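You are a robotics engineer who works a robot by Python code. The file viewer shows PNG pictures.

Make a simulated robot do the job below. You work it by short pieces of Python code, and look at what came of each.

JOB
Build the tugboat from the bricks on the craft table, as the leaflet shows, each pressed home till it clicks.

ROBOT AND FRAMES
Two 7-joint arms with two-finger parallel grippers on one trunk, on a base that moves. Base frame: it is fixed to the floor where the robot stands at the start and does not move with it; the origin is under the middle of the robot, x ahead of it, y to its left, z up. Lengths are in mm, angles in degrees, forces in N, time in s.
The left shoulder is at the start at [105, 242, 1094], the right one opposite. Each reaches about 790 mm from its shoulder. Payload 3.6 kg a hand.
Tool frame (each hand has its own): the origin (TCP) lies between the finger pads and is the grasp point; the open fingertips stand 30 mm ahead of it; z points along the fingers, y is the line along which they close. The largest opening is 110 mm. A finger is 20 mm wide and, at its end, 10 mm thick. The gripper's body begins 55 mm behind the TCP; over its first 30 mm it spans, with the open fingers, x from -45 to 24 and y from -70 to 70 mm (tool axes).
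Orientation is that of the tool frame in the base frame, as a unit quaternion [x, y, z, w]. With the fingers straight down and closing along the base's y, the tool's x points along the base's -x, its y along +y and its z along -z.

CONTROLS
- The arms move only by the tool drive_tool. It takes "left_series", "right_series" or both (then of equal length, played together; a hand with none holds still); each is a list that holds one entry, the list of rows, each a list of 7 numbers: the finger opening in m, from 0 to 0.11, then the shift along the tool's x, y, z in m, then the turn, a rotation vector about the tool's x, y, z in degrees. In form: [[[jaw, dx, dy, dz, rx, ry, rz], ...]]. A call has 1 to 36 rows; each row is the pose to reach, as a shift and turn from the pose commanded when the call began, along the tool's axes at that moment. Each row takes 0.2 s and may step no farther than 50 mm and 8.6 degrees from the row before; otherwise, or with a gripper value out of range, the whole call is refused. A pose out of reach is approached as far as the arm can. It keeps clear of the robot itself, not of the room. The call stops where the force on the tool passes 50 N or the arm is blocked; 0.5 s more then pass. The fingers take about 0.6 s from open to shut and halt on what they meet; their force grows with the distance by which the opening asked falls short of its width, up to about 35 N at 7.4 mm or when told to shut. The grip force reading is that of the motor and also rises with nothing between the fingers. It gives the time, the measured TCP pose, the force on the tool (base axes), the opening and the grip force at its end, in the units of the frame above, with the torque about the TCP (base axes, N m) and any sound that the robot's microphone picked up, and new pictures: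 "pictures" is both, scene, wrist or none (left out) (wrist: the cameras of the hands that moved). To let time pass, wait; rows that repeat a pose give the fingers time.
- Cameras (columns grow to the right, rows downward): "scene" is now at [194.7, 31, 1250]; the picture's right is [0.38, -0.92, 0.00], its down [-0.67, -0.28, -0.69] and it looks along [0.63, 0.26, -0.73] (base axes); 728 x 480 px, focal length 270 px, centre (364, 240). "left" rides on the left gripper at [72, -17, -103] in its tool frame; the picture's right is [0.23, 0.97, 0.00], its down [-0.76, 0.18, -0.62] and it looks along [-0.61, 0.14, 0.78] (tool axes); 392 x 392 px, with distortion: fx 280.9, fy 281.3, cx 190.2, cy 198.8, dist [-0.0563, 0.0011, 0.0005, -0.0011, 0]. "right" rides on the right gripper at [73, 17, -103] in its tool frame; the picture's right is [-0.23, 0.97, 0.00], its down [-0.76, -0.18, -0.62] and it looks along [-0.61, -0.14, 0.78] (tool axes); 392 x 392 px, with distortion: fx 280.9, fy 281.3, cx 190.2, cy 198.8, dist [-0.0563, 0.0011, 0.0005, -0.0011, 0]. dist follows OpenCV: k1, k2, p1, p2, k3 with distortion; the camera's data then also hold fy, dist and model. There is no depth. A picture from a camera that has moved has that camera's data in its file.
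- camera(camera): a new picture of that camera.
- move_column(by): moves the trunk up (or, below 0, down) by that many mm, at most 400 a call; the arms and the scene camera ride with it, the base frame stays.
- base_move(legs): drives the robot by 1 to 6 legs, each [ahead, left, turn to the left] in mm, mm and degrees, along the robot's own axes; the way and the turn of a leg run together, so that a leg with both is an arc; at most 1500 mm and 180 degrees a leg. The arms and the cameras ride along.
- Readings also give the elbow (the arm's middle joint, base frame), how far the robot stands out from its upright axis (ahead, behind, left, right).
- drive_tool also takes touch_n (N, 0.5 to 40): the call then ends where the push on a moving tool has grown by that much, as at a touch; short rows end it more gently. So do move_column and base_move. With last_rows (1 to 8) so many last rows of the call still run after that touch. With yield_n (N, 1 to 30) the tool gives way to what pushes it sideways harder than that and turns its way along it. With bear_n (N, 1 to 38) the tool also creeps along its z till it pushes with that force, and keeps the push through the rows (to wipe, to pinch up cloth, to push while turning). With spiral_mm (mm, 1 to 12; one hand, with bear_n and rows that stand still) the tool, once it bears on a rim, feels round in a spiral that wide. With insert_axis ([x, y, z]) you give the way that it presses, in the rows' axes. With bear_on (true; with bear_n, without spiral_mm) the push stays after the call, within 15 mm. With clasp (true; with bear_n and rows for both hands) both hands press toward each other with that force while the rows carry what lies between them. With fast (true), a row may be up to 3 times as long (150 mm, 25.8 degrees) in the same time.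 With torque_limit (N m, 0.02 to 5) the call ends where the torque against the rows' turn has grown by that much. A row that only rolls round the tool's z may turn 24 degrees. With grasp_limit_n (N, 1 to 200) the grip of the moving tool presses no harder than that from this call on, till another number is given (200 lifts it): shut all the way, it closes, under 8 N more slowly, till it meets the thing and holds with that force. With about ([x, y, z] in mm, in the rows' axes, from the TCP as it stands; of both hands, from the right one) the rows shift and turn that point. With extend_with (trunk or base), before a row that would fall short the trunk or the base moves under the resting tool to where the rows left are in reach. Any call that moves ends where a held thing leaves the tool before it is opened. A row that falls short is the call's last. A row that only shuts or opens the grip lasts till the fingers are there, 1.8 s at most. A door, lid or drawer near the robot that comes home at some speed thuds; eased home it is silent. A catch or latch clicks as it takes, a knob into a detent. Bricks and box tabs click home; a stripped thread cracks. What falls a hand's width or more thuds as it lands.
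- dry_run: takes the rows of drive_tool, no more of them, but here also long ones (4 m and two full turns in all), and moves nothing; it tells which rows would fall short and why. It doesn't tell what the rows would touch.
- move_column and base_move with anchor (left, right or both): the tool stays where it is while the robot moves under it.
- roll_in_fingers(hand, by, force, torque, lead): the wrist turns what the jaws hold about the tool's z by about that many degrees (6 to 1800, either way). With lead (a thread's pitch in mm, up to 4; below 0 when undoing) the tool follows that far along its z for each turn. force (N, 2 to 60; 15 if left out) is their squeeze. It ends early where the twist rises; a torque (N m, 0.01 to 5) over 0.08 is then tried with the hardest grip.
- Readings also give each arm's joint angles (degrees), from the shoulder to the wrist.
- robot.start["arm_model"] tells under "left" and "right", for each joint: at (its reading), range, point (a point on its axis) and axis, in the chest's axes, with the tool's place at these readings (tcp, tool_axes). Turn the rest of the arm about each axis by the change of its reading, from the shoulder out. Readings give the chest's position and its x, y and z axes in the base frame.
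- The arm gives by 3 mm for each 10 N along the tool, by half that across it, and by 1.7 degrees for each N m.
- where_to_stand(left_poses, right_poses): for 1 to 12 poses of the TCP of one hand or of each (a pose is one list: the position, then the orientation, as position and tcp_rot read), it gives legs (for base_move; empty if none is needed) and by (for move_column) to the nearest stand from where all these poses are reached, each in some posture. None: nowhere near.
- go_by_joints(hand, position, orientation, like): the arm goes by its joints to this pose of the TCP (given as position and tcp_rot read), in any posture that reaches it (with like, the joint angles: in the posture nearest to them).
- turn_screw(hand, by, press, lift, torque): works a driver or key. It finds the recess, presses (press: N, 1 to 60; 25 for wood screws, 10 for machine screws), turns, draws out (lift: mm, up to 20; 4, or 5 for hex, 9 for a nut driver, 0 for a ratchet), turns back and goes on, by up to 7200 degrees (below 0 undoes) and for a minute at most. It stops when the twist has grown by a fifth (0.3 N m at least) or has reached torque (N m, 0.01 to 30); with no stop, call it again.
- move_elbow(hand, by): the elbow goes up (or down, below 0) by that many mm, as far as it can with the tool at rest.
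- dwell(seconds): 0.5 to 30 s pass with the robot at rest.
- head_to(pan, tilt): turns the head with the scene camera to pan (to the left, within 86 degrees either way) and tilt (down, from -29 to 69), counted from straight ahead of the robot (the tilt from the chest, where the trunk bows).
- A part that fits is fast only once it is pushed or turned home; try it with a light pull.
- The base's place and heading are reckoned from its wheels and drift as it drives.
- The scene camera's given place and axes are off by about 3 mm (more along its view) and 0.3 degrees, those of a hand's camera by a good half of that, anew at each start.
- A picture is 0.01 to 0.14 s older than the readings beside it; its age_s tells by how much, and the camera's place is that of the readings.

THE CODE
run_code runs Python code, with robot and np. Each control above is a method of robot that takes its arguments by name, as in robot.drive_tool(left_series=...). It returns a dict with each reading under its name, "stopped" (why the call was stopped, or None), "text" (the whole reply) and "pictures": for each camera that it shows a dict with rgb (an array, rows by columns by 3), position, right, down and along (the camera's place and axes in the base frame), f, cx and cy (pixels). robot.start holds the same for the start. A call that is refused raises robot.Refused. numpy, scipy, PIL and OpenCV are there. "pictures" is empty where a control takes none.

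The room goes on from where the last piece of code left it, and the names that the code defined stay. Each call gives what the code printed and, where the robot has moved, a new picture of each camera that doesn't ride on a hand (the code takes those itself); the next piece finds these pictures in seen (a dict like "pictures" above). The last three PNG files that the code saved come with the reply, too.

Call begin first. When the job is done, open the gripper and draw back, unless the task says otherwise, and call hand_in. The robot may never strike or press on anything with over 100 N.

Request:
begin()

```text
The code runs in /workdir/runs/start0.
clock: 0.0
left_position: [380.5, 407.5, 1104.1]
left_tcp_rot: [0.0, 1.0, 0.001, 0.0]
left_contact_force: [-0.5, 1.0, 0.0]
left_torque: [0.01, 0.0, 0.03]
left_gripper_width: 109.8
left_gripper_force: 0.1
left_joint angles: [23.4, 130.3, 1.7, 113.1, 163.9, -103.4, 50.9]
left_elbow: [101.3, 481.5, 1297.9]
right_position: [348.1, 16.3, 1118.8]
right_tcp_rot: [0.0, 1.0, -0.001, -0.001]
right_contact_force: [0.3, 0.1, 0.2]
right_torque: [-0.03, -0.02, 0.0]
right_gripper_width: 110.1
right_gripper_force: 0.0
right_joint angles: [135.3, 10.2, -79.8, 104.5, -95.6, 118.3, -120.9]
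right_elbow: [369.4, -269.8, 1261.7]
trunk travel left (down, up): [-212.0, 551.0]
robot x, y, heading: [-3.5, -1.1, -0.1]
stands out: [440.0, 276.0, 555.0, 325.0]
chest position: [85.9, 0.4, 1098.0]
chest axes: [[0.9713, 0.0, -0.2381], [0.0, 1.0, -0.0002], [0.2381, 0.0002, 0.9713]]
head pan, tilt: [22.6, 46.5]
at 0 s; pictures: scene
```

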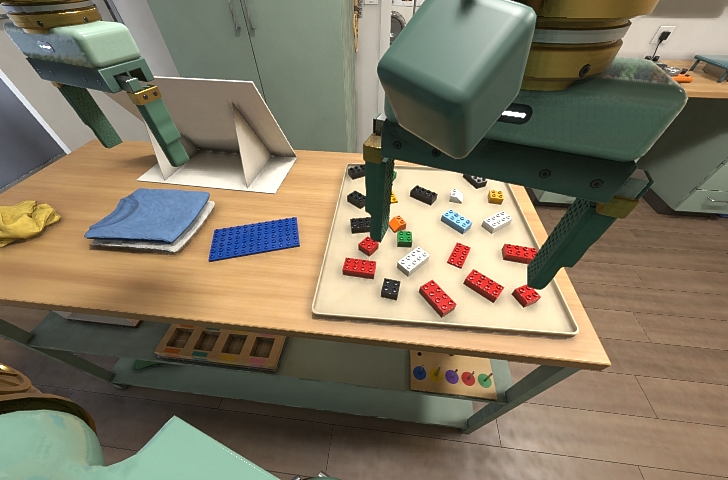

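```python
from PIL import Image
import json, time
print(robot.start.keys())
print(robot.start['arm_model'])
def save(p,name,scale=1):
    im=Image.fromarray(np.asarray(p['rgb']).astype(np.uint8))
    if scale!=1: im=im.resize((int(im.width*scale),int(im.height*scale)),Image.LANCZOS)
    im.save(name)
for c in ['left','right','scene']:
    r=robot.camera(camera=c)
    p=r['pictures'][c]
    print(c,{k:v for k,v in p.items() if k!='rgb'})
    save(p,c+'.png',2)
print(r['text'])
print(r.keys())
```

```text
dict_keys(['stopped', 'text', 'clock', 'left_position', 'left_tcp_rot', 'left_contact_force', 'left_torque', 'left_gripper_width', 'left_gripper_force', 'left_joint angles', 'left_elbow', 'right_position', 'right_tcp_rot', 'right_contact_force', 'right_torque', 'right_gripper_width', 'right_gripper_force', 'right_joint angles', 'right_elbow', 'trunk travel left (down, up)', 'robot x, y, heading', 'stands out', 'chest position', 'chest axes', 'head pan, tilt', 'pictures', 'arm_model'])
{'left': {'at': [23.39, 130.33, 1.71, 113.11, 163.86, -103.39, 50.92], 'range': [[-66.0, 170.0], [-23.0, 147.0], [-147.0, 147.0], [2.0, 144.0], [-164.0, 164.0], [-164.0, 164.0], [-172.0, 172.0]], 'point': [[19.4, 173.5, 0.2], [19.4, 241.5, 0.2], [-4.7, 312.8, 55.8], [-34.4, 478.7, 197.8], [55.4, 469.8, 232.4], [238.7, 407.7, 262.1], [251.9, 407.7, 208.7]], 'axis': [[0.0, -1.0, -0.0002], [0.9177, 0.0, 0.3974], [0.2572, -0.7622, -0.5941], [0.3301, 0.6471, -0.6872], [-0.9363, 0.3169, -0.1514], [-0.7717, -0.5467, 0.325], [-0.2389, -0.0005, 0.971]], 'slides': [False, False, False, False, False, False, False], 'tcp': [284.1, 407.8, 77.6], 'tool_axes': [[-0.971, -0.0009, -0.2389], [-0.001, 1.0, 0.0003], [0.2389, 0.0005, -0.971]]}, 'right': {'at': [135.31, 10.24, -79.84, 104.52, -95.65, 118.25, -120.95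], 'range': [[-66.0, 170.0], [-23.0, 147.0], [-147.0, 147.0], [2.0, 144.0], [-164.0, 164.0], [-164.0, 164.0], [-172.0, 172.0]], 'point': [[19.4, -173.9, 0.1], [19.4, -241.9, 0.1], [84.1, -258.6, 65.6], [235.1, -269.2, 225.7], [238.4, -176.6, 253.3], [204.0, 15.8, 266.1], [217.0, 15.8, 212.7]], 'axis': [[0.0, -1.0, -0.0002], [0.7112, 0.0002, -0.703], [0.6918, -0.1779, 0.6999], [-0.7221, -0.1738, 0.6696], [-0.1759, 0.9822, 0.0652], [-0.603, 0.4452, -0.662], [0.2373, 0.0003, -0.9714]], 'slides': [False, False, False, False, False, False, False], 'tcp': [249.1, 15.8, 81.5], 'tool_axes': [[-0.9714, -0.0005, -0.2373], [-0.0005, 1.0, 0.0002], [0.2373, 0.0003, -0.9714]]}}
left {'position': array([ 309. ,  390.3, 1208.6]), 'right': array([-0.2283,  0.9736, -0.0011]), 'down': array([0.7622, 0.1793, 0.622 ]), 'along': array([ 0.6058,  0.1411, -0.783 ]), 'f': 280.9, 'cx': 190.2, 'cy': 198.8, 'fy': 281.3, 'dist': array([-0.0563,  0.0011,  0.0005, -0.0011,  0.    ]), 'model': 'radial', 'age_s': 0.041}
right {'position': array([ 276.6,   32.6, 1220.3]), 'right': array([2.259e-01, 9.742e-01, 3.000e-04]), 'down': array([ 0.7623, -0.1769,  0.6225]), 'along': array([ 0.6065, -0.1404, -0.7826]), 'f': 280.9, 'cx': 190.2, 'cy': 198.8, 'fy': 281.3, 'dist': array([-0.0563,  0.0011,  0.0005, -0.0011,  0.    ]), 'model': 'radial', 'age_s': 0.036}
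scene {'position': array([ 194.7,   31. , 1250. ]), 'right': array([ 0.3845, -0.9231,  0.    ]), 'down': array([-0.6704, -0.2792, -0.6874]), 'along': array([ 0.6346,  0.2643, -0.7263]), 'f': 270.5, 'cx': 364.0, 'cy': 240.0, 'age_s': 0.046}
taken
dict_keys(['stopped', 'text', 'taken', 'pictures'])
at 0 s; pictures: left.png, right.png, scene.png
```

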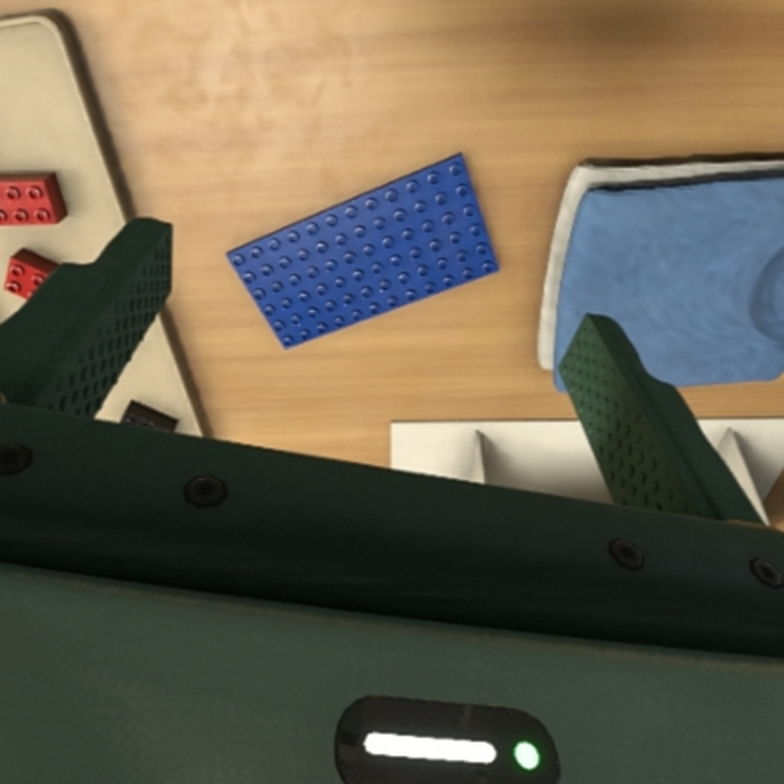

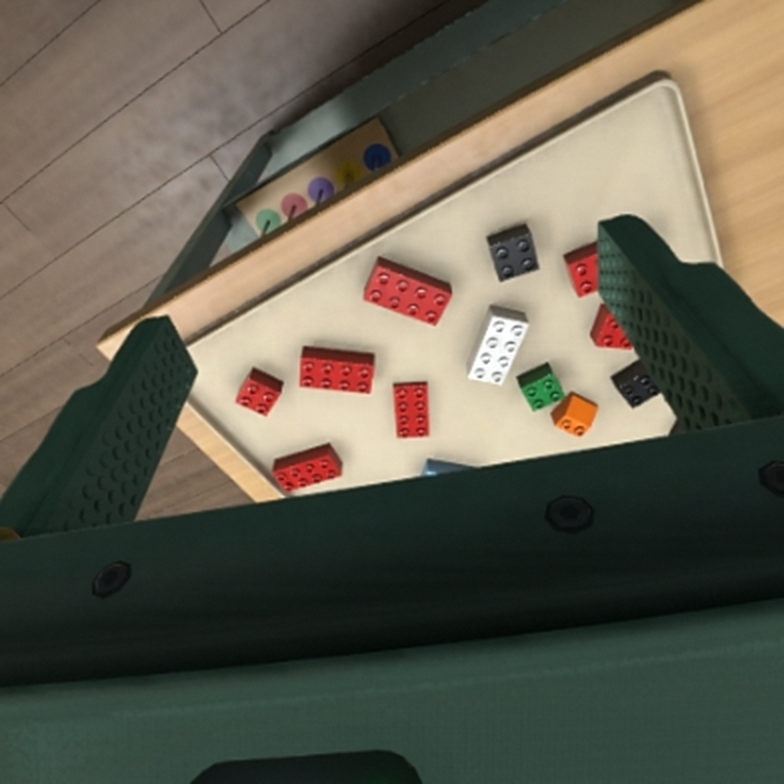

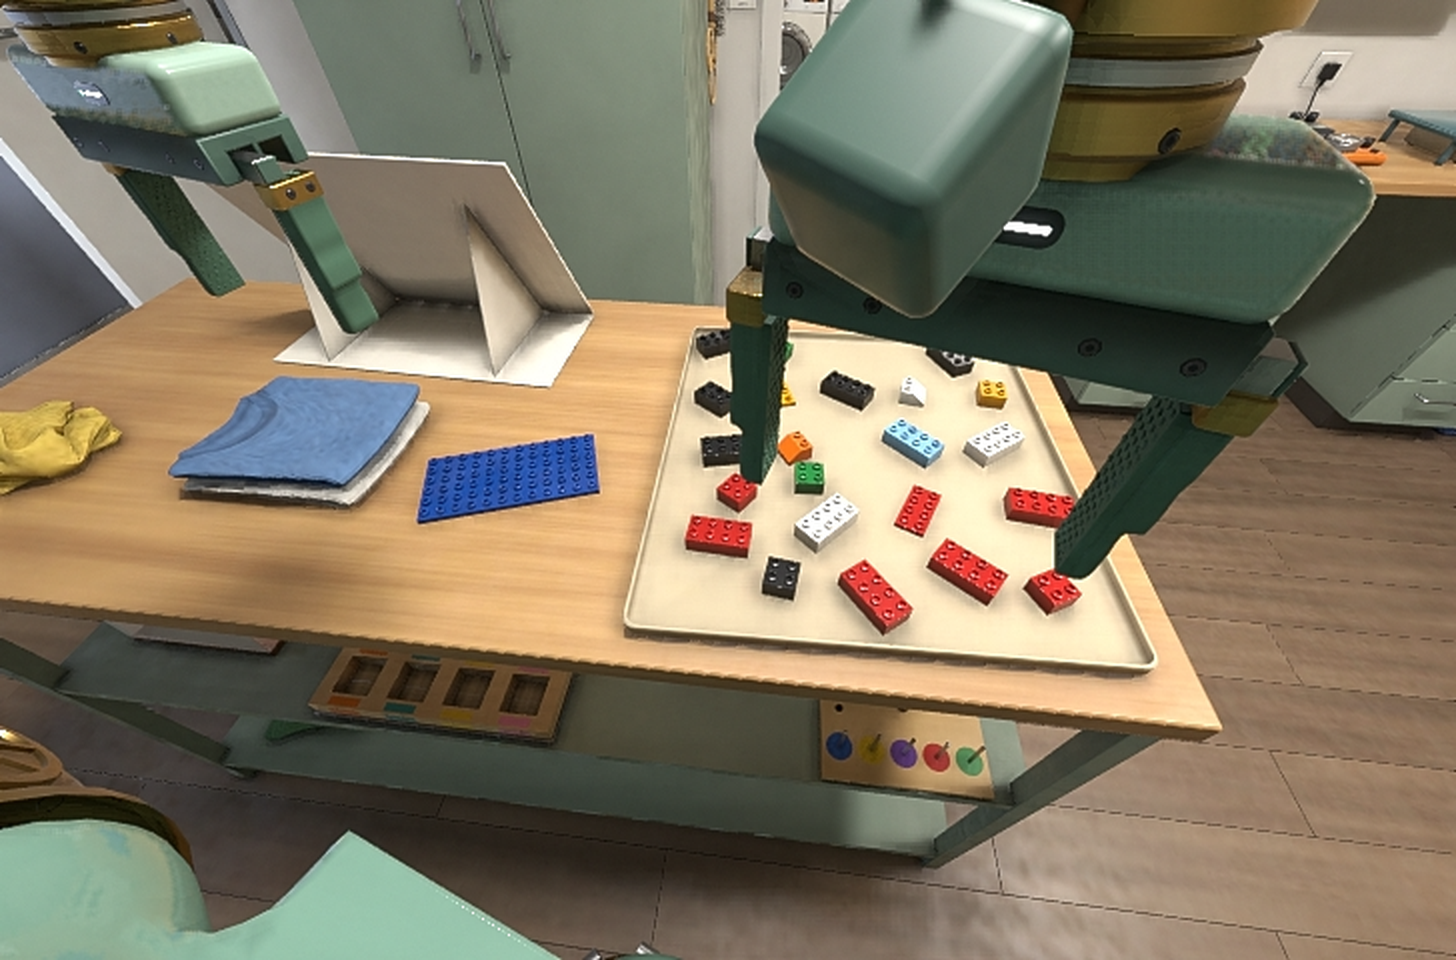

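```python
import cv2
from scipy.spatial.transform import Rotation as Rot
np.set_printoptions(precision=2,suppress=True,linewidth=160)
def ray(p,u,v):
    if 'dist' in p:
        K=np.array([[p['f'],0,p['cx']],[0,p['fy'],p['cy']],[0,0,1]])
        x,y=cv2.undistortPoints(np.array([[[u,v]]],float),K,np.array(p['dist'],float))[0,0]
    else:
        x,y=(u-p['cx'])/p['f'],(v-p['cy'])/p['f']
    d=np.array(p['right'])*x+np.array(p['down'])*y+np.array(p['along'])
    return np.array(p['position'],float),d/np.linalg.norm(d)
def onz(p,u,v,z):
    o,d=ray(p,u,v); return o+d*(z-o[2])/d[2]
def proj(p,P):
    P=np.atleast_2d(np.array(P,float))-np.array(p['position'])
    z=P@np.array(p['along']); x=P@np.array(p['right'])/z; y=P@np.array(p['down'])/z
    if 'dist' in p:
        k1,k2,p1,p2,k3=p['dist']; r2=x*x+y*y; s=1+k1*r2+k2*r2*r2+k3*r2**3
        xd=x*s+2*p1*x*y+p2*(r2+2*x*x); yd=y*s+p1*(r2+2*y*y)+2*p2*x*y
        return np.stack([p['f']*xd+p['cx'],p['fy']*yd+p['cy']],1)
    return np.stack([p['f']*x+p['cx'],p['f']*y+p['cy']],1)
def tri(obs):
    A=np.zeros((3,3));b=np.zeros(3);R=[]
    for p,u,v in obs:
        o,d=ray(p,u,v);M=np.eye(3)-np.outer(d,d);A+=M;b+=M@o;R.append((o,M))
    X=np.linalg.solve(A,b)
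    return X,[round(float(np.linalg.norm(M@(X-o))),2) for o,M in R]
P0={c:robot.camera(camera=c)['pictures'][c] for c in ['left','right','scene']}
L=[(227,254),(462,153),(499,269),(286,348)]
S=[(599,491),(418,522),(429,459),(594,434)]
for l,s in zip(L,S):
    print(tri([(P0['left'],l[0]/2,l[1]/2),(P0['scene'],s[0]/2,s[1]/2)]))
print(tri([(P0['left'],391/2,421/2),(P0['scene'],551/2,386/2)]))
print(tri([(P0['right'],100/2,347/2),(P0['scene'],1221/2,730/2)]))
ims=[]
for pan,tilt in [(-70,25),(0,10),(70,25)]:
    r=robot.head_to(pan=pan,tilt=tilt)
    save(r['pictures']['scene'],f'look{pan}.png',1.5)
print(r['text'])
```

```text
(array([510.2 , 316.77, 808.05]), [0.41, 0.41])
(array([399.1 , 467.92, 808.58]), [0.67, 0.67])
(array([473.09, 520.98, 813.43]), [1.12, 1.12])
(array([585.98, 371.53, 809.33]), [1.71, 1.71])
(array([647.74, 478.68, 807.14]), [2.34, 2.34])
(array([ 489.37, -277.64,  795.9 ]), [1.38, 1.38])
clock: 5.7
left_position: [380.4, 407.4, 1104.2]
left_tcp_rot: [0.0, 1.0, 0.001, 0.0]
left_contact_force: [0.0, 0.2, 0.7]
left_torque: [0.01, -0.02, -0.01]
left_gripper_width: 109.8
left_gripper_force: 0.0
left_joint angles: [23.4, 130.4, 1.7, 113.1, 163.9, -103.4, 50.9]
left_elbow: [101.3, 481.5, 1297.9]
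right_position: [347.8, 16.2, 1118.5]
right_tcp_rot: [0.0, 1.0, -0.001, -0.001]
right_contact_force: [-1.1, -0.8, -0.7]
right_torque: [-0.01, -0.03, 0.03]
right_gripper_width: 110.1
right_gripper_force: 0.0
right_joint angles: [135.3, 10.3, -79.8, 104.6, -95.6, 118.2, -120.9]
right_elbow: [369.4, -269.8, 1261.7]
trunk travel left (down, up): [-212.0, 551.0]
robot x, y, heading: [-3.5, -1.1, -0.1]
stands out: [440.0, 276.0, 554.0, 326.0]
chest position: [85.9, 0.4, 1098.0]
chest axes: [[0.9713, 0.0, -0.238], [0.0, 1.0, -0.0002], [0.238, 0.0002, 0.9713]]
head pan, tilt: [70.0, 25.0]
at 6 s; pictures: scene, look-70.png, look0.png, look70.png
```

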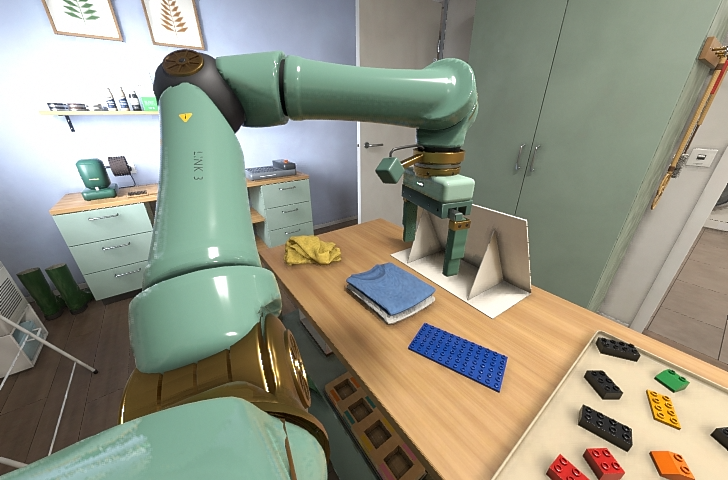

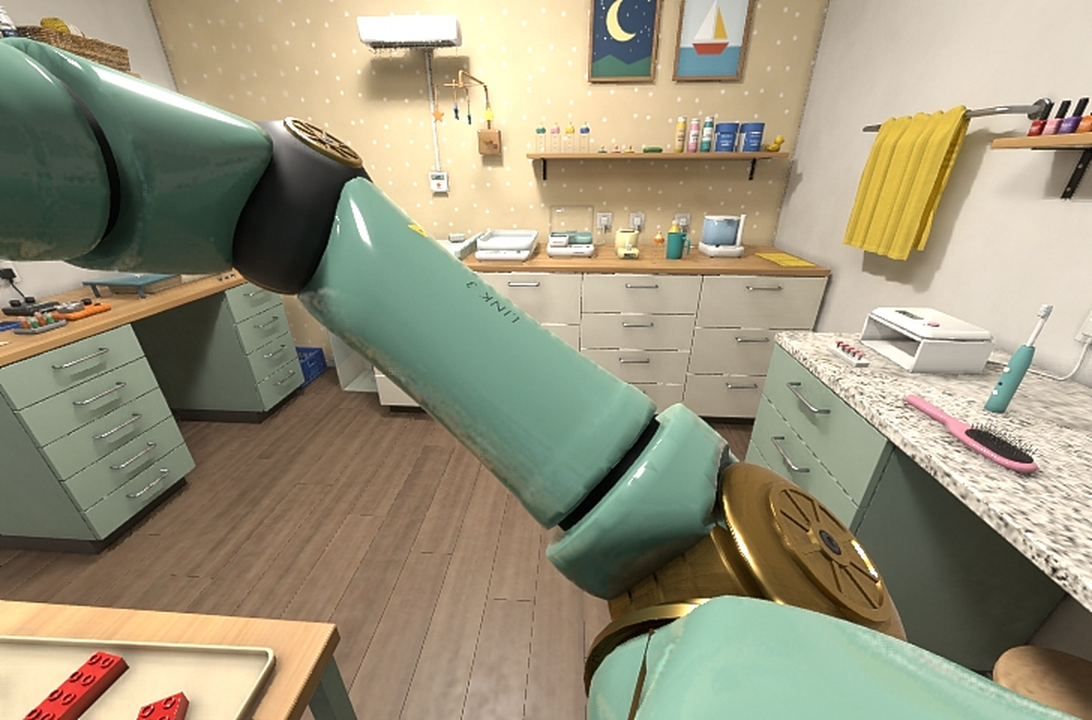

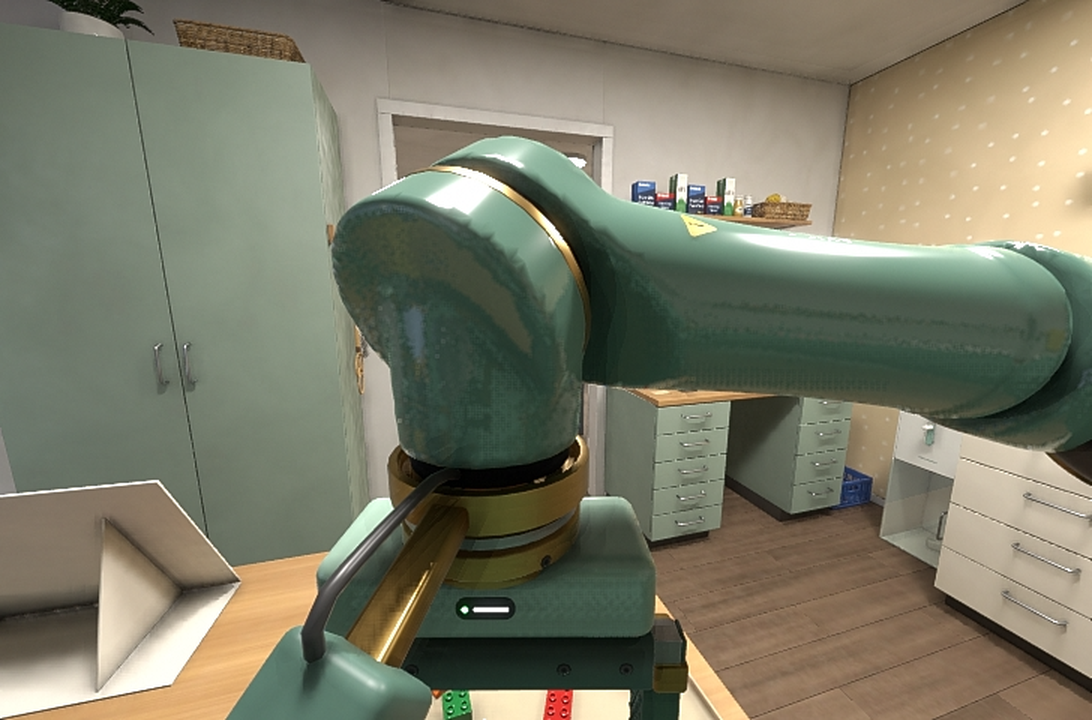

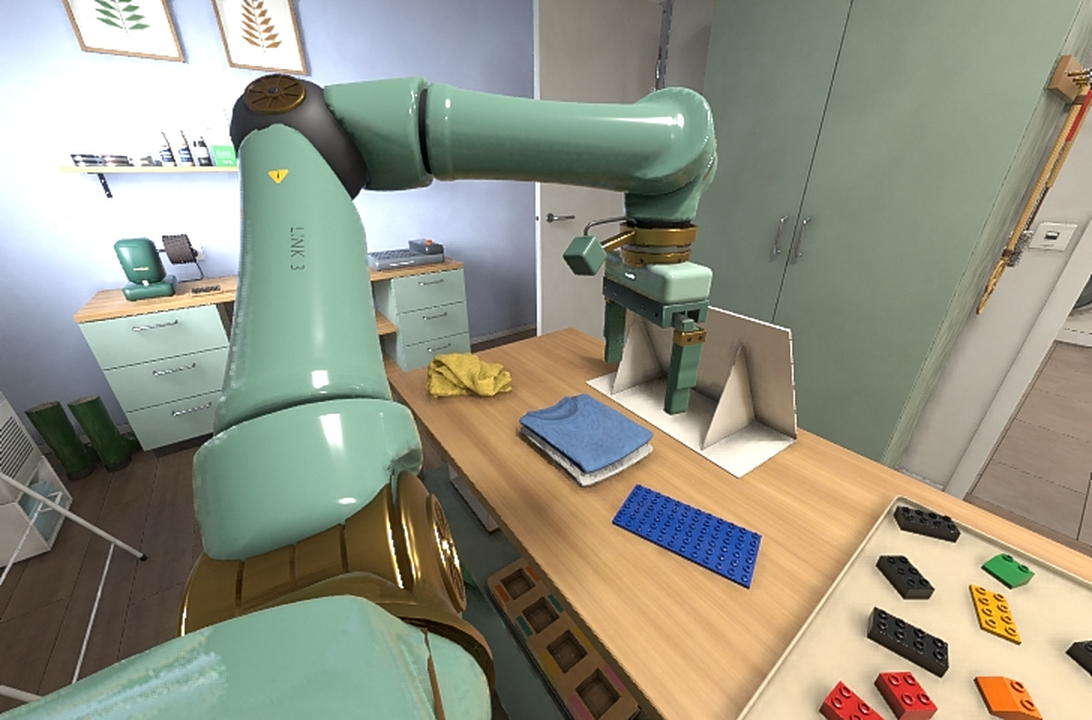

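```python
ps=P0['scene']; p70=r['pictures']['scene']
ZT=802
for n,(u,v) in dict(tFR=(1221,730),tF1=(0,599),tBL=(188,279),tL1=(0,385),tB1=(700,305),tR1=(1050,380),stFL=(274,358),stFR=(551,386),stBR=(593,317),
                    trFL=(625,627),trFR=(1157,668),trBL=(695,328),trBR=(1020,360)).items():
    print(n,onz(ps,u/2,v/2,ZT))
print('stand top R',tri([(ps,506/2,163/2),(p70,791/1.5,328/1.5)]))
print('stand BR',tri([(ps,593/2,317/2),(p70,796/1.5,438/1.5)]))
print('tBL',onz(p70,573/1.5,327/1.5,ZT))
print('floor door frame',onz(p70,960/1.5,495/1.5,0),onz(p70,905/1.5,475/1.5,0))
r=robot.head_to(pan=-25,tilt=30); save(r['pictures']['scene'],'a.png',1.5); pa=r['pictures']['scene']
r=robot.head_to(pan=40,tilt=20); save(r['pictures']['scene'],'b.png',1.5); pb=r['pictures']['scene']
```

```text
tFR [ 484.45 -271.94  802.  ]
tF1 [179.25 768.76 802.  ]
tBL [ 670.27 1257.7   802.  ]
tL1 [ 368.49 1181.72  802.  ]
tB1 [933.95 388.72 802.  ]
tR1 [ 932.87 -143.58  802.  ]
stFL [557.87 895.12 802.  ]
stFR [656.3  484.88 802.  ]
stBR [833.78 530.41 802.  ]
trFL [380.77 209.69 802.  ]
trFR [ 522.65 -231.12  802.  ]
trBL [866.49 366.31 802.  ]
trBR [ 968.27 -103.29  802.  ]
stand top R (array([ 735.05,  531.37, 1050.68]), [1.61, 1.61])
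stand BR (array([881.48, 566.35, 772.85]), [3.52, 3.52])
tBL [ 681.55 1273.81  802.  ]
floor door frame [2312.97  743.5     0.  ] [2228.23  911.07    0.  ]
at 10 s; pictures: scene, a.png, b.png
```

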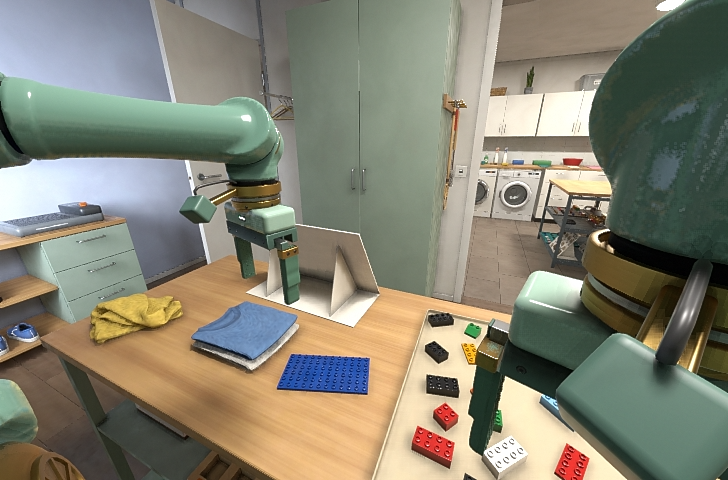

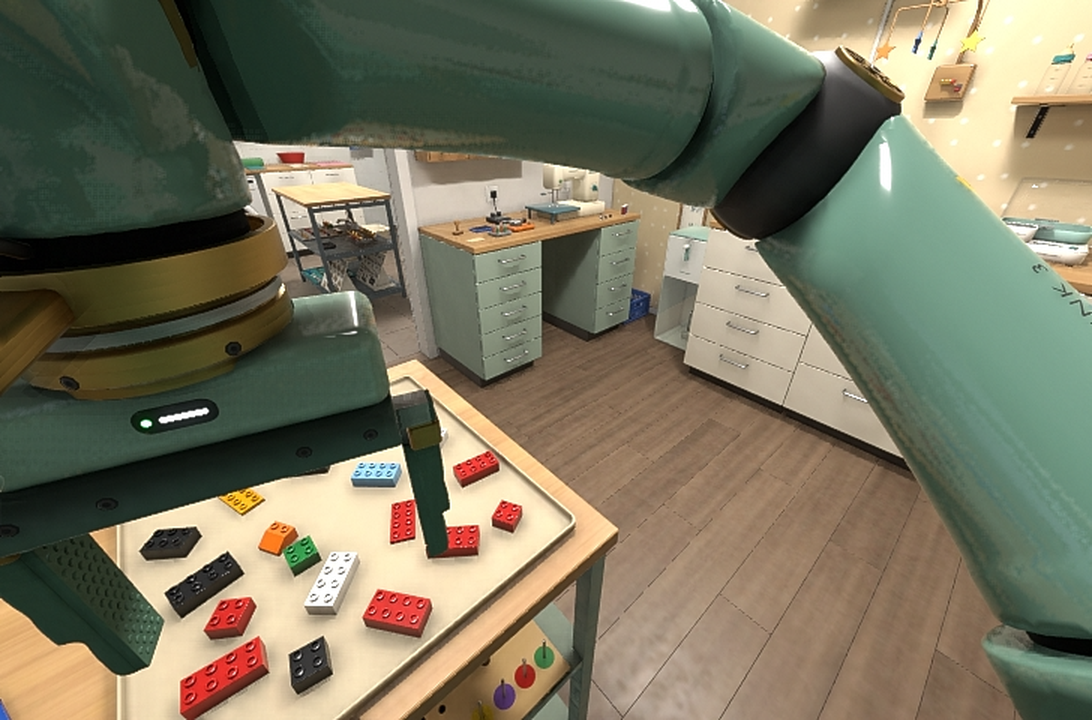

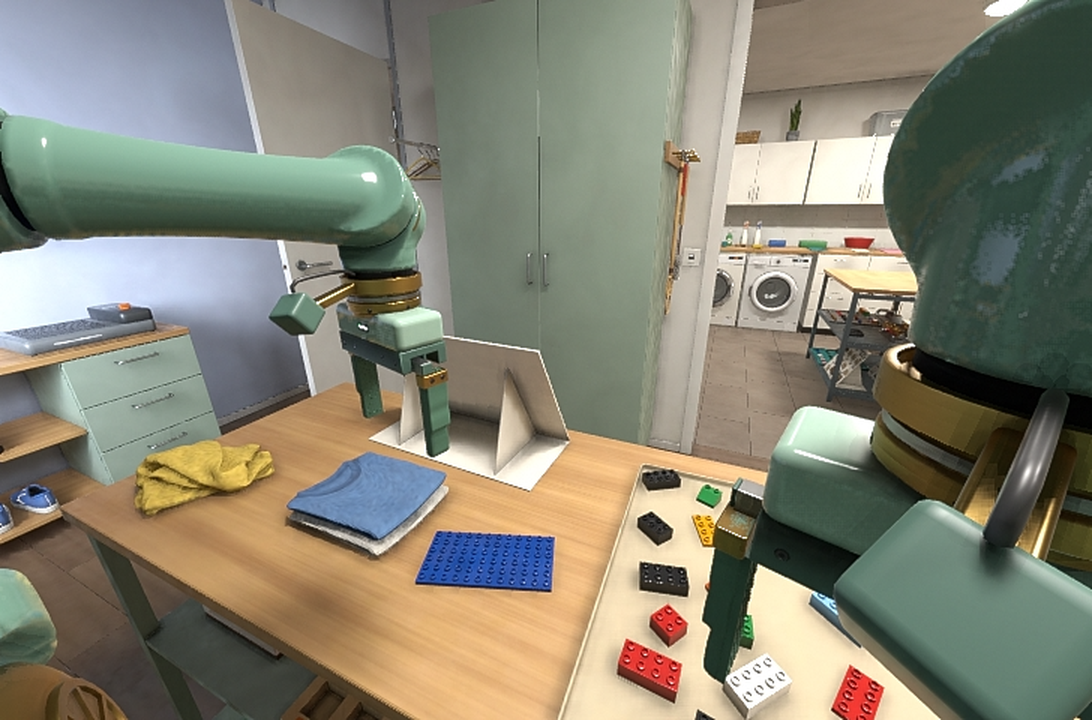

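```python
ST={}
def upd(r):
    for k,v in r.items():
        if k not in('pictures','text'): ST[k]=v
    return r
upd(r)
def pose(h): return np.array(ST[h+'_position'],float),Rot.from_quat(ST[h+'_tcp_rot'])
def cam(c): return robot.camera(camera=c)['pictures'][c]
TH=np.radians(16.3); NA=np.array([np.cos(TH),np.sin(TH),0]); NB=np.array([-np.sin(TH),np.cos(TH),0])
def ab(P): return np.array([P@NA,P@NB,P[2]])
for n,(u,v) in dict(desk1=(483,387),desk2=(437,357),desk3=(594,340),wd1=(687,372),wd2=(905,468)).items():
    X=onz(pa,u/1.5,v/1.5,0);print(n,X,ab(X))
r=upd(robot.head_to(pan=-85,tilt=45)); save(r['pictures']['scene'],'a.png',1.5); pa=r['pictures']['scene']
r=upd(robot.head_to(pan=-50,tilt=55)); save(r['pictures']['scene'],'b.png',1.5); pb=r['pictures']['scene']
```

```text
desk1 [2080.66 -518.64    0.  ] [ 1851.47 -1081.77     0.  ]
desk2 [2534.31 -355.42    0.  ] [ 2332.69 -1052.43     0.  ]
desk3 [ 2318.49 -1384.69     0.  ] [ 1836.67 -1979.76     0.  ]
wd1 [ 1722.41 -1674.22     0.  ] [ 1183.28 -2090.35     0.  ]
wd2 [  713.47 -1979.61     0.  ] [  129.18 -2100.29     0.  ]
at 13 s; pictures: scene, a.png, b.png
```

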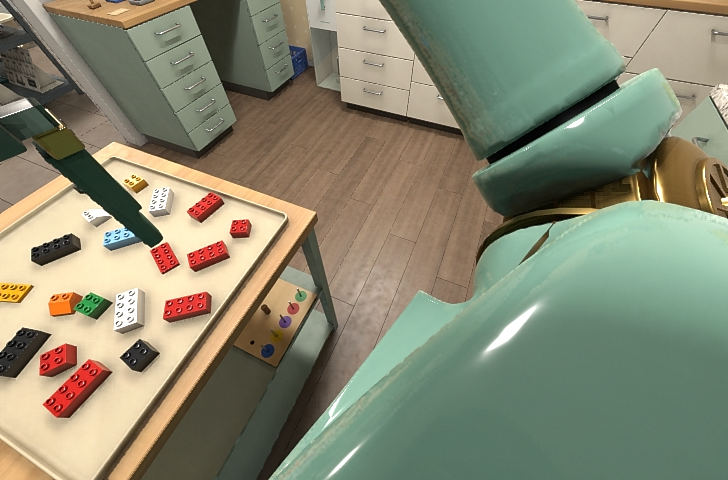

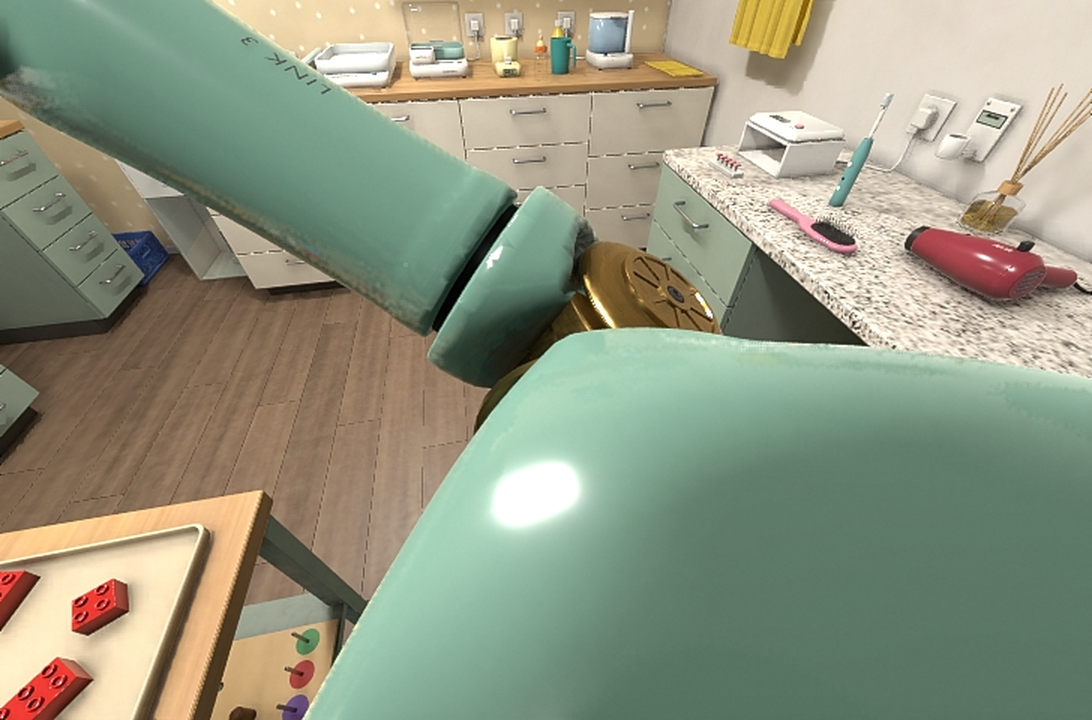

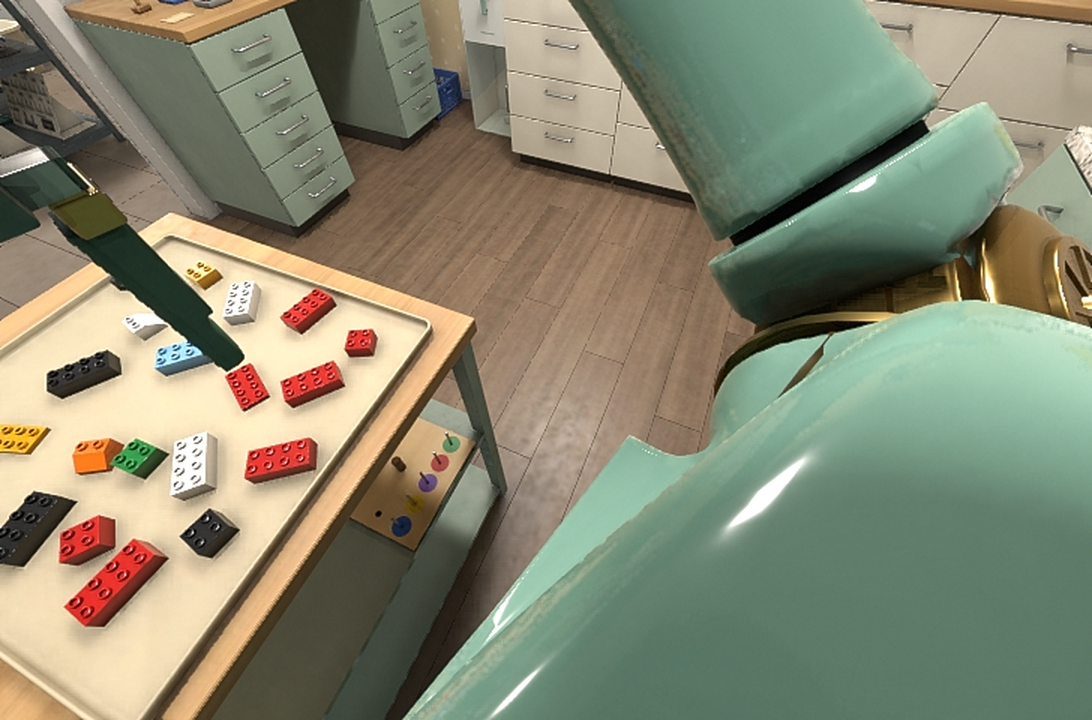

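```python
for z in (780,900):
  for n,(u,v) in dict(c1=(665,152),c2=(865,345)).items():
    X=onz(pa,u/1.5,v/1.5,z);print(n,X,ab(X))
r=upd(robot.head_to(pan=-40,tilt=35))
r=upd(robot.base_move(legs=[[0,0,16.4],[0,-950,0]]))
print(r['text'])
```

```text
c1 [ -144.63 -1582.31   780.  ] [ -582.92 -1478.12   780.  ]
c2 [-371.45 -636.79  780.  ] [-535.25 -506.94  780.  ]
c1 [  -75.36 -1200.81   900.  ] [ -409.36 -1131.39   900.  ]
c2 [-244.55 -495.52  900.  ] [-373.8  -406.97  900.  ]
clock: 20.6
left_position: [535.1, -420.5, 1105.8]
left_tcp_rot: [-0.143, 0.99, 0.001, -0.001]
left_contact_force: [-0.3, -0.2, -0.6]
left_torque: [0.01, 0.03, -0.01]
left_gripper_width: 109.8
left_gripper_force: 0.0
left_joint angles: [23.4, 130.4, 1.7, 113.1, 163.9, -103.4, 50.9]
left_elbow: [244.6, -429.1, 1299.7]
right_position: [614.0, -804.9, 1117.2]
right_tcp_rot: [-0.144, 0.99, 0.002, -0.002]
right_contact_force: [-0.3, -0.3, -0.3]
right_torque: [0.02, 0.05, -0.01]
right_gripper_width: 110.1
right_gripper_force: 0.1
right_joint angles: [135.2, 10.3, -79.8, 104.6, -95.6, 118.2, -120.9]
right_elbow: [716.2, -1070.8, 1259.3]
trunk travel left (down, up): [-212.0, 551.0]
robot x, y, heading: [287.2, -917.1, 16.3]
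stands out: [440.0, 300.0, 553.0, 327.0]
chest position: [369.0, -894.2, 1099.5]
chest axes: [[0.9312, 0.276, -0.238], [-0.284, 0.9588, 0.0007], [0.2284, 0.0669, 0.9713]]
head pan, tilt: [-40.0, 35.0]
at 21 s; pictures: scene
```

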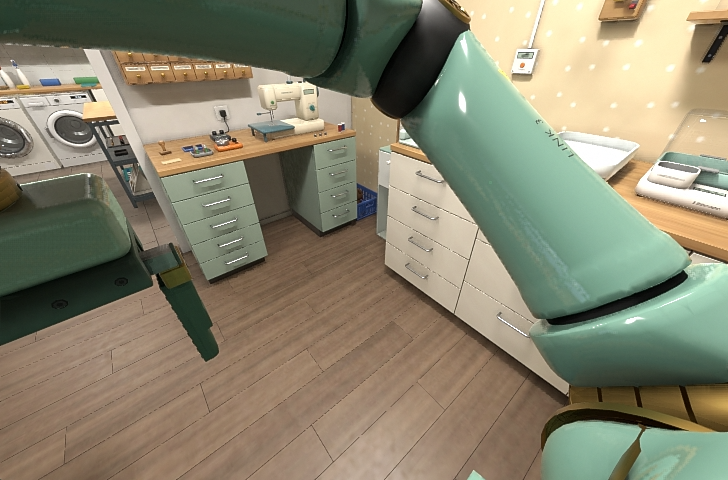

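```python
r=upd(robot.base_move(legs=[[980,0,0],[0,0,90]]))
print(r['stopped'],ST['robot x, y, heading'],ST['stands out'])
r=upd(robot.head_to(pan=-35,tilt=35)); save(r['pictures']['scene'],'a.png',1.5); pa=r['pictures']['scene']
r=upd(robot.head_to(pan=15,tilt=35)); save(r['pictures']['scene'],'b.png',1.5); pb=r['pictures']['scene']
```

```text
None [1219.4, -650.7, 107.2] [440.0, 311.0, 555.0, 325.0]
at 39 s; pictures: scene, a.png, b.png
```

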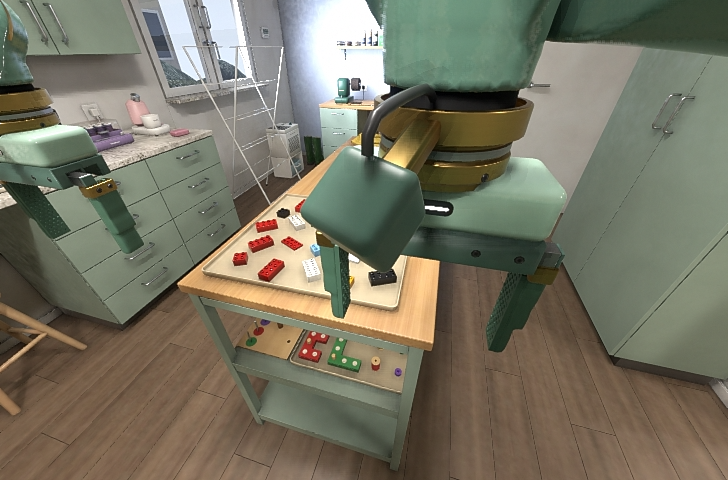

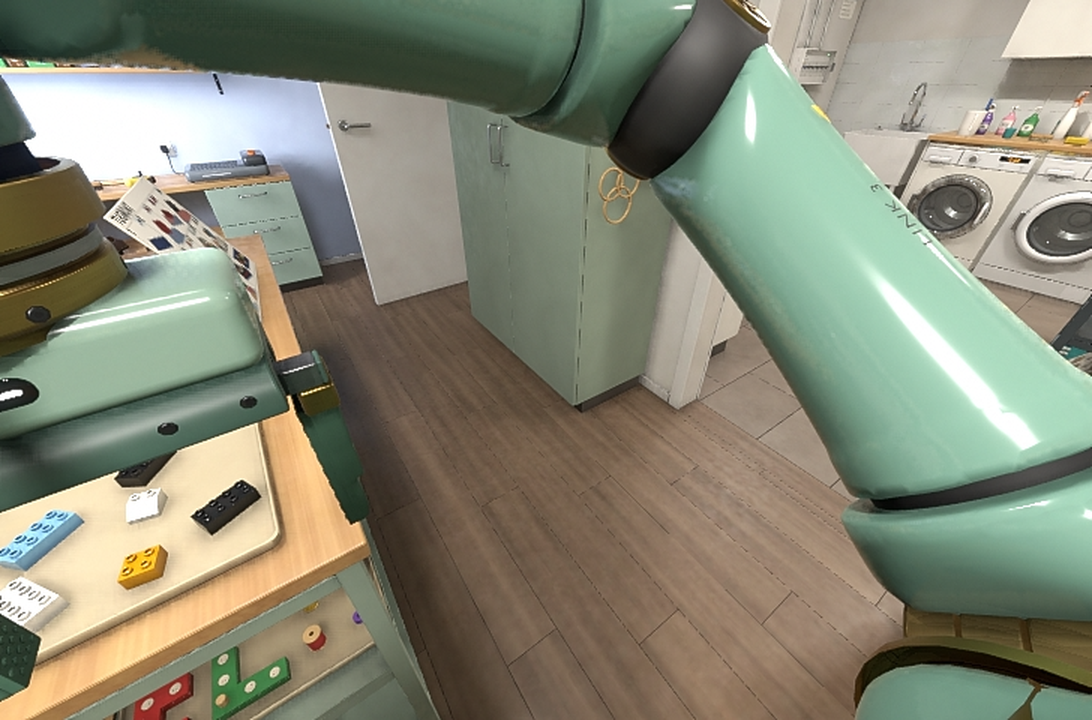

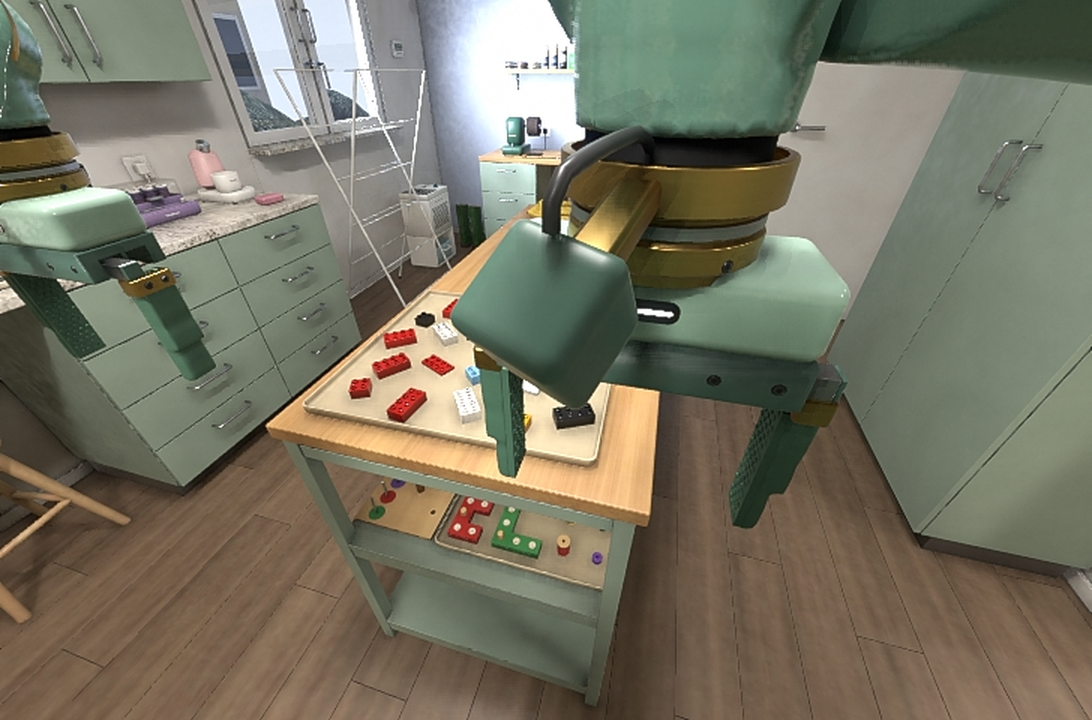

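```python
for n,(u,v) in dict(cab1=(581,411),cab2=(472,314),frame=(678,409),door=(378,305)).items():
    X=onz(pa,u/1.5,v/1.5,0);print(n,X,ab(X))
for n,(u,v) in dict(tc=(370,543),t2=(261,236)).items():
    X=onz(pa,u/1.5,v/1.5,802);print(n,X,ab(X))
X=onz(pb,267/1.5,425/1.5,802);print(X,ab(X))
x,y,hd=ST['robot x, y, heading']; print(ab(np.array([x,y,0])))
```

```text
cab1 [1798.31  832.54    0.  ] [1959.7   294.35    0.  ]
cab2 [1477.29 1918.46    0.  ] [1956.36 1426.73    0.  ]
frame [2231.99  705.35    0.  ] [2340.24   50.55    0.  ]
door [ 895.11 2241.58    0.  ] [1488.27 1900.25    0.  ]
tc [1091.58 -118.86  802.  ] [1014.35 -420.46  802.  ]
t2 [ 692.98 1227.01  802.  ] [1009.51  983.2   802.  ]
[ 495.59 -289.33  802.  ] [ 394.46 -416.8   802.  ]
[ 987.76 -966.79    0.  ]
at 39 s; pictures: none, as the robot has not moved
```

```python
r=upd(robot.base_move(legs=[[0,-450,-0.9],[600,0,0]]))
x,y,hd=ST['robot x, y, heading']; print(r['stopped'],ab(np.array([x,y,0])),hd,ST['stands out'])
r=upd(robot.head_to(pan=25,tilt=25)); save(r['pictures']['scene'],'a.png',2); pa=r['pictures']['scene']
```

```text
None [1437.61 -351.93    0.  ] 106.1 [441.0, 327.0, 554.0, 326.0]
at 50 s; pictures: scene, a.png
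```

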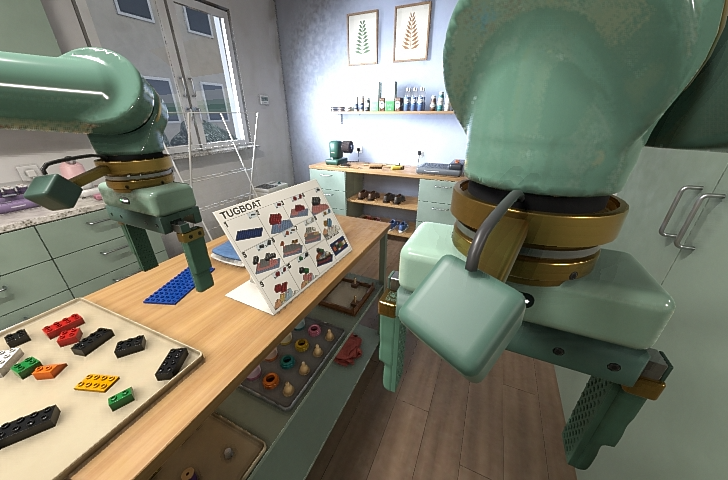

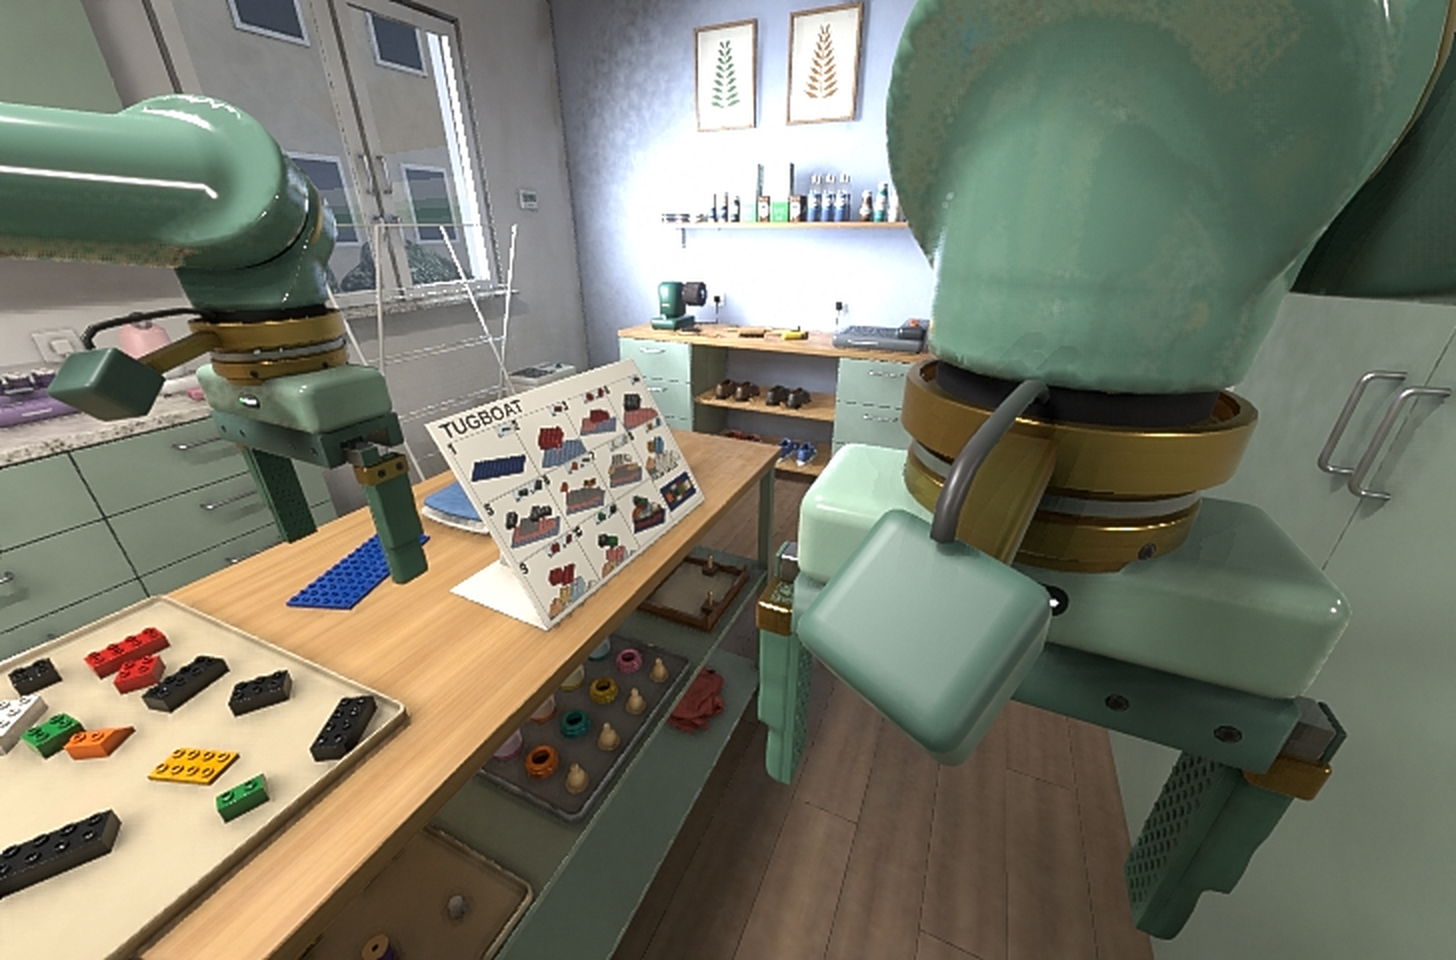

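```python
def W(a,b,z): return NA*a+NB*b+np.array([0,0,z])
BL=onz(pa,548/2,629/2,803);BR=onz(pa,706/2,498/2,803)
print(ab(BL),ab(BR),np.linalg.norm(BR-BL))
e=(BR-BL)/np.linalg.norm(BR-BL)
def onplane(p,u,v,P,n):
    o,d=ray(p,u,v); return o+d*((P-o)@n)/(d@n)
TL=onplane(pa,424/2,423/2,BL,e);TR=onplane(pa,635/2,359/2,BR,e)
print(ab(TL),ab(TR))
def rows_to(h,P,R,jaw,lin=40,ang=7.0,hold=1,frm=None):
    p0,R0=frm if frm is not None else pose(h)
    d=R0.inv().apply(np.array(P,float)-p0); rv=(R0.inv()*R).as_rotvec(degrees=True)
    n=int(max(1,np.ceil(np.linalg.norm(d)/lin),np.ceil(np.linalg.norm(rv)/ang)))
    rows=[[jaw/1000,*(d*(i/n)/1000),*(rv*(i/n))] for i in range(1,n+1)]
    rows+= [rows[-1]]*(hold-1)
    return [[float(x) for x in r] for r in rows]
def dry(h,P,R,jaw=110):
    return robot.dry_run(**{h+'_series':[rows_to(h,P,R,jaw,lin=49,ang=8.5)[:36]]})['text']
r=upd(robot.base_move(legs=[[250,0,0]]))
x,y,hd=ST['robot x, y, heading']; print(r['stopped'],ab(np.array([x,y,0])),hd,ST['stands out'])
def Rzx(z,x):
    z=np.array(z,float);z/=np.linalg.norm(z);x=np.array(x,float);x-=z*(x@z);x/=np.linalg.norm(x)
    return Rot.from_matrix(np.stack([x,np.cross(z,x),z],1))
Rl=Rzx(W(-0.707,0,-0.707),W(0.707,0,-0.707))
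print(dry('left',W(1080,400,1050),Rl))
print(ab(pose('left')[0]))
```

```text
[948.72 266.02 803.  ] [964.04 694.73 803.  ] 428.98408270775894
[ 795.04  271.51 1065.05] [ 817.27  699.97 1060.72]
None [1441.78  -95.39    0.  ] 106.3 [441.0, 326.0, 554.0, 326.0]
left hand would fall short: row 12 (row 12: joint 2, 7 at its end (1 is at the shoulder); short by 8.0 mm and 5.0 degrees; another posture of the arm reaches the last pose; with extend_with the robot looks for a place from which the rows are in reach)
[1033.15  286.55 1105.2 ]
at 54 s; pictures: scene
```

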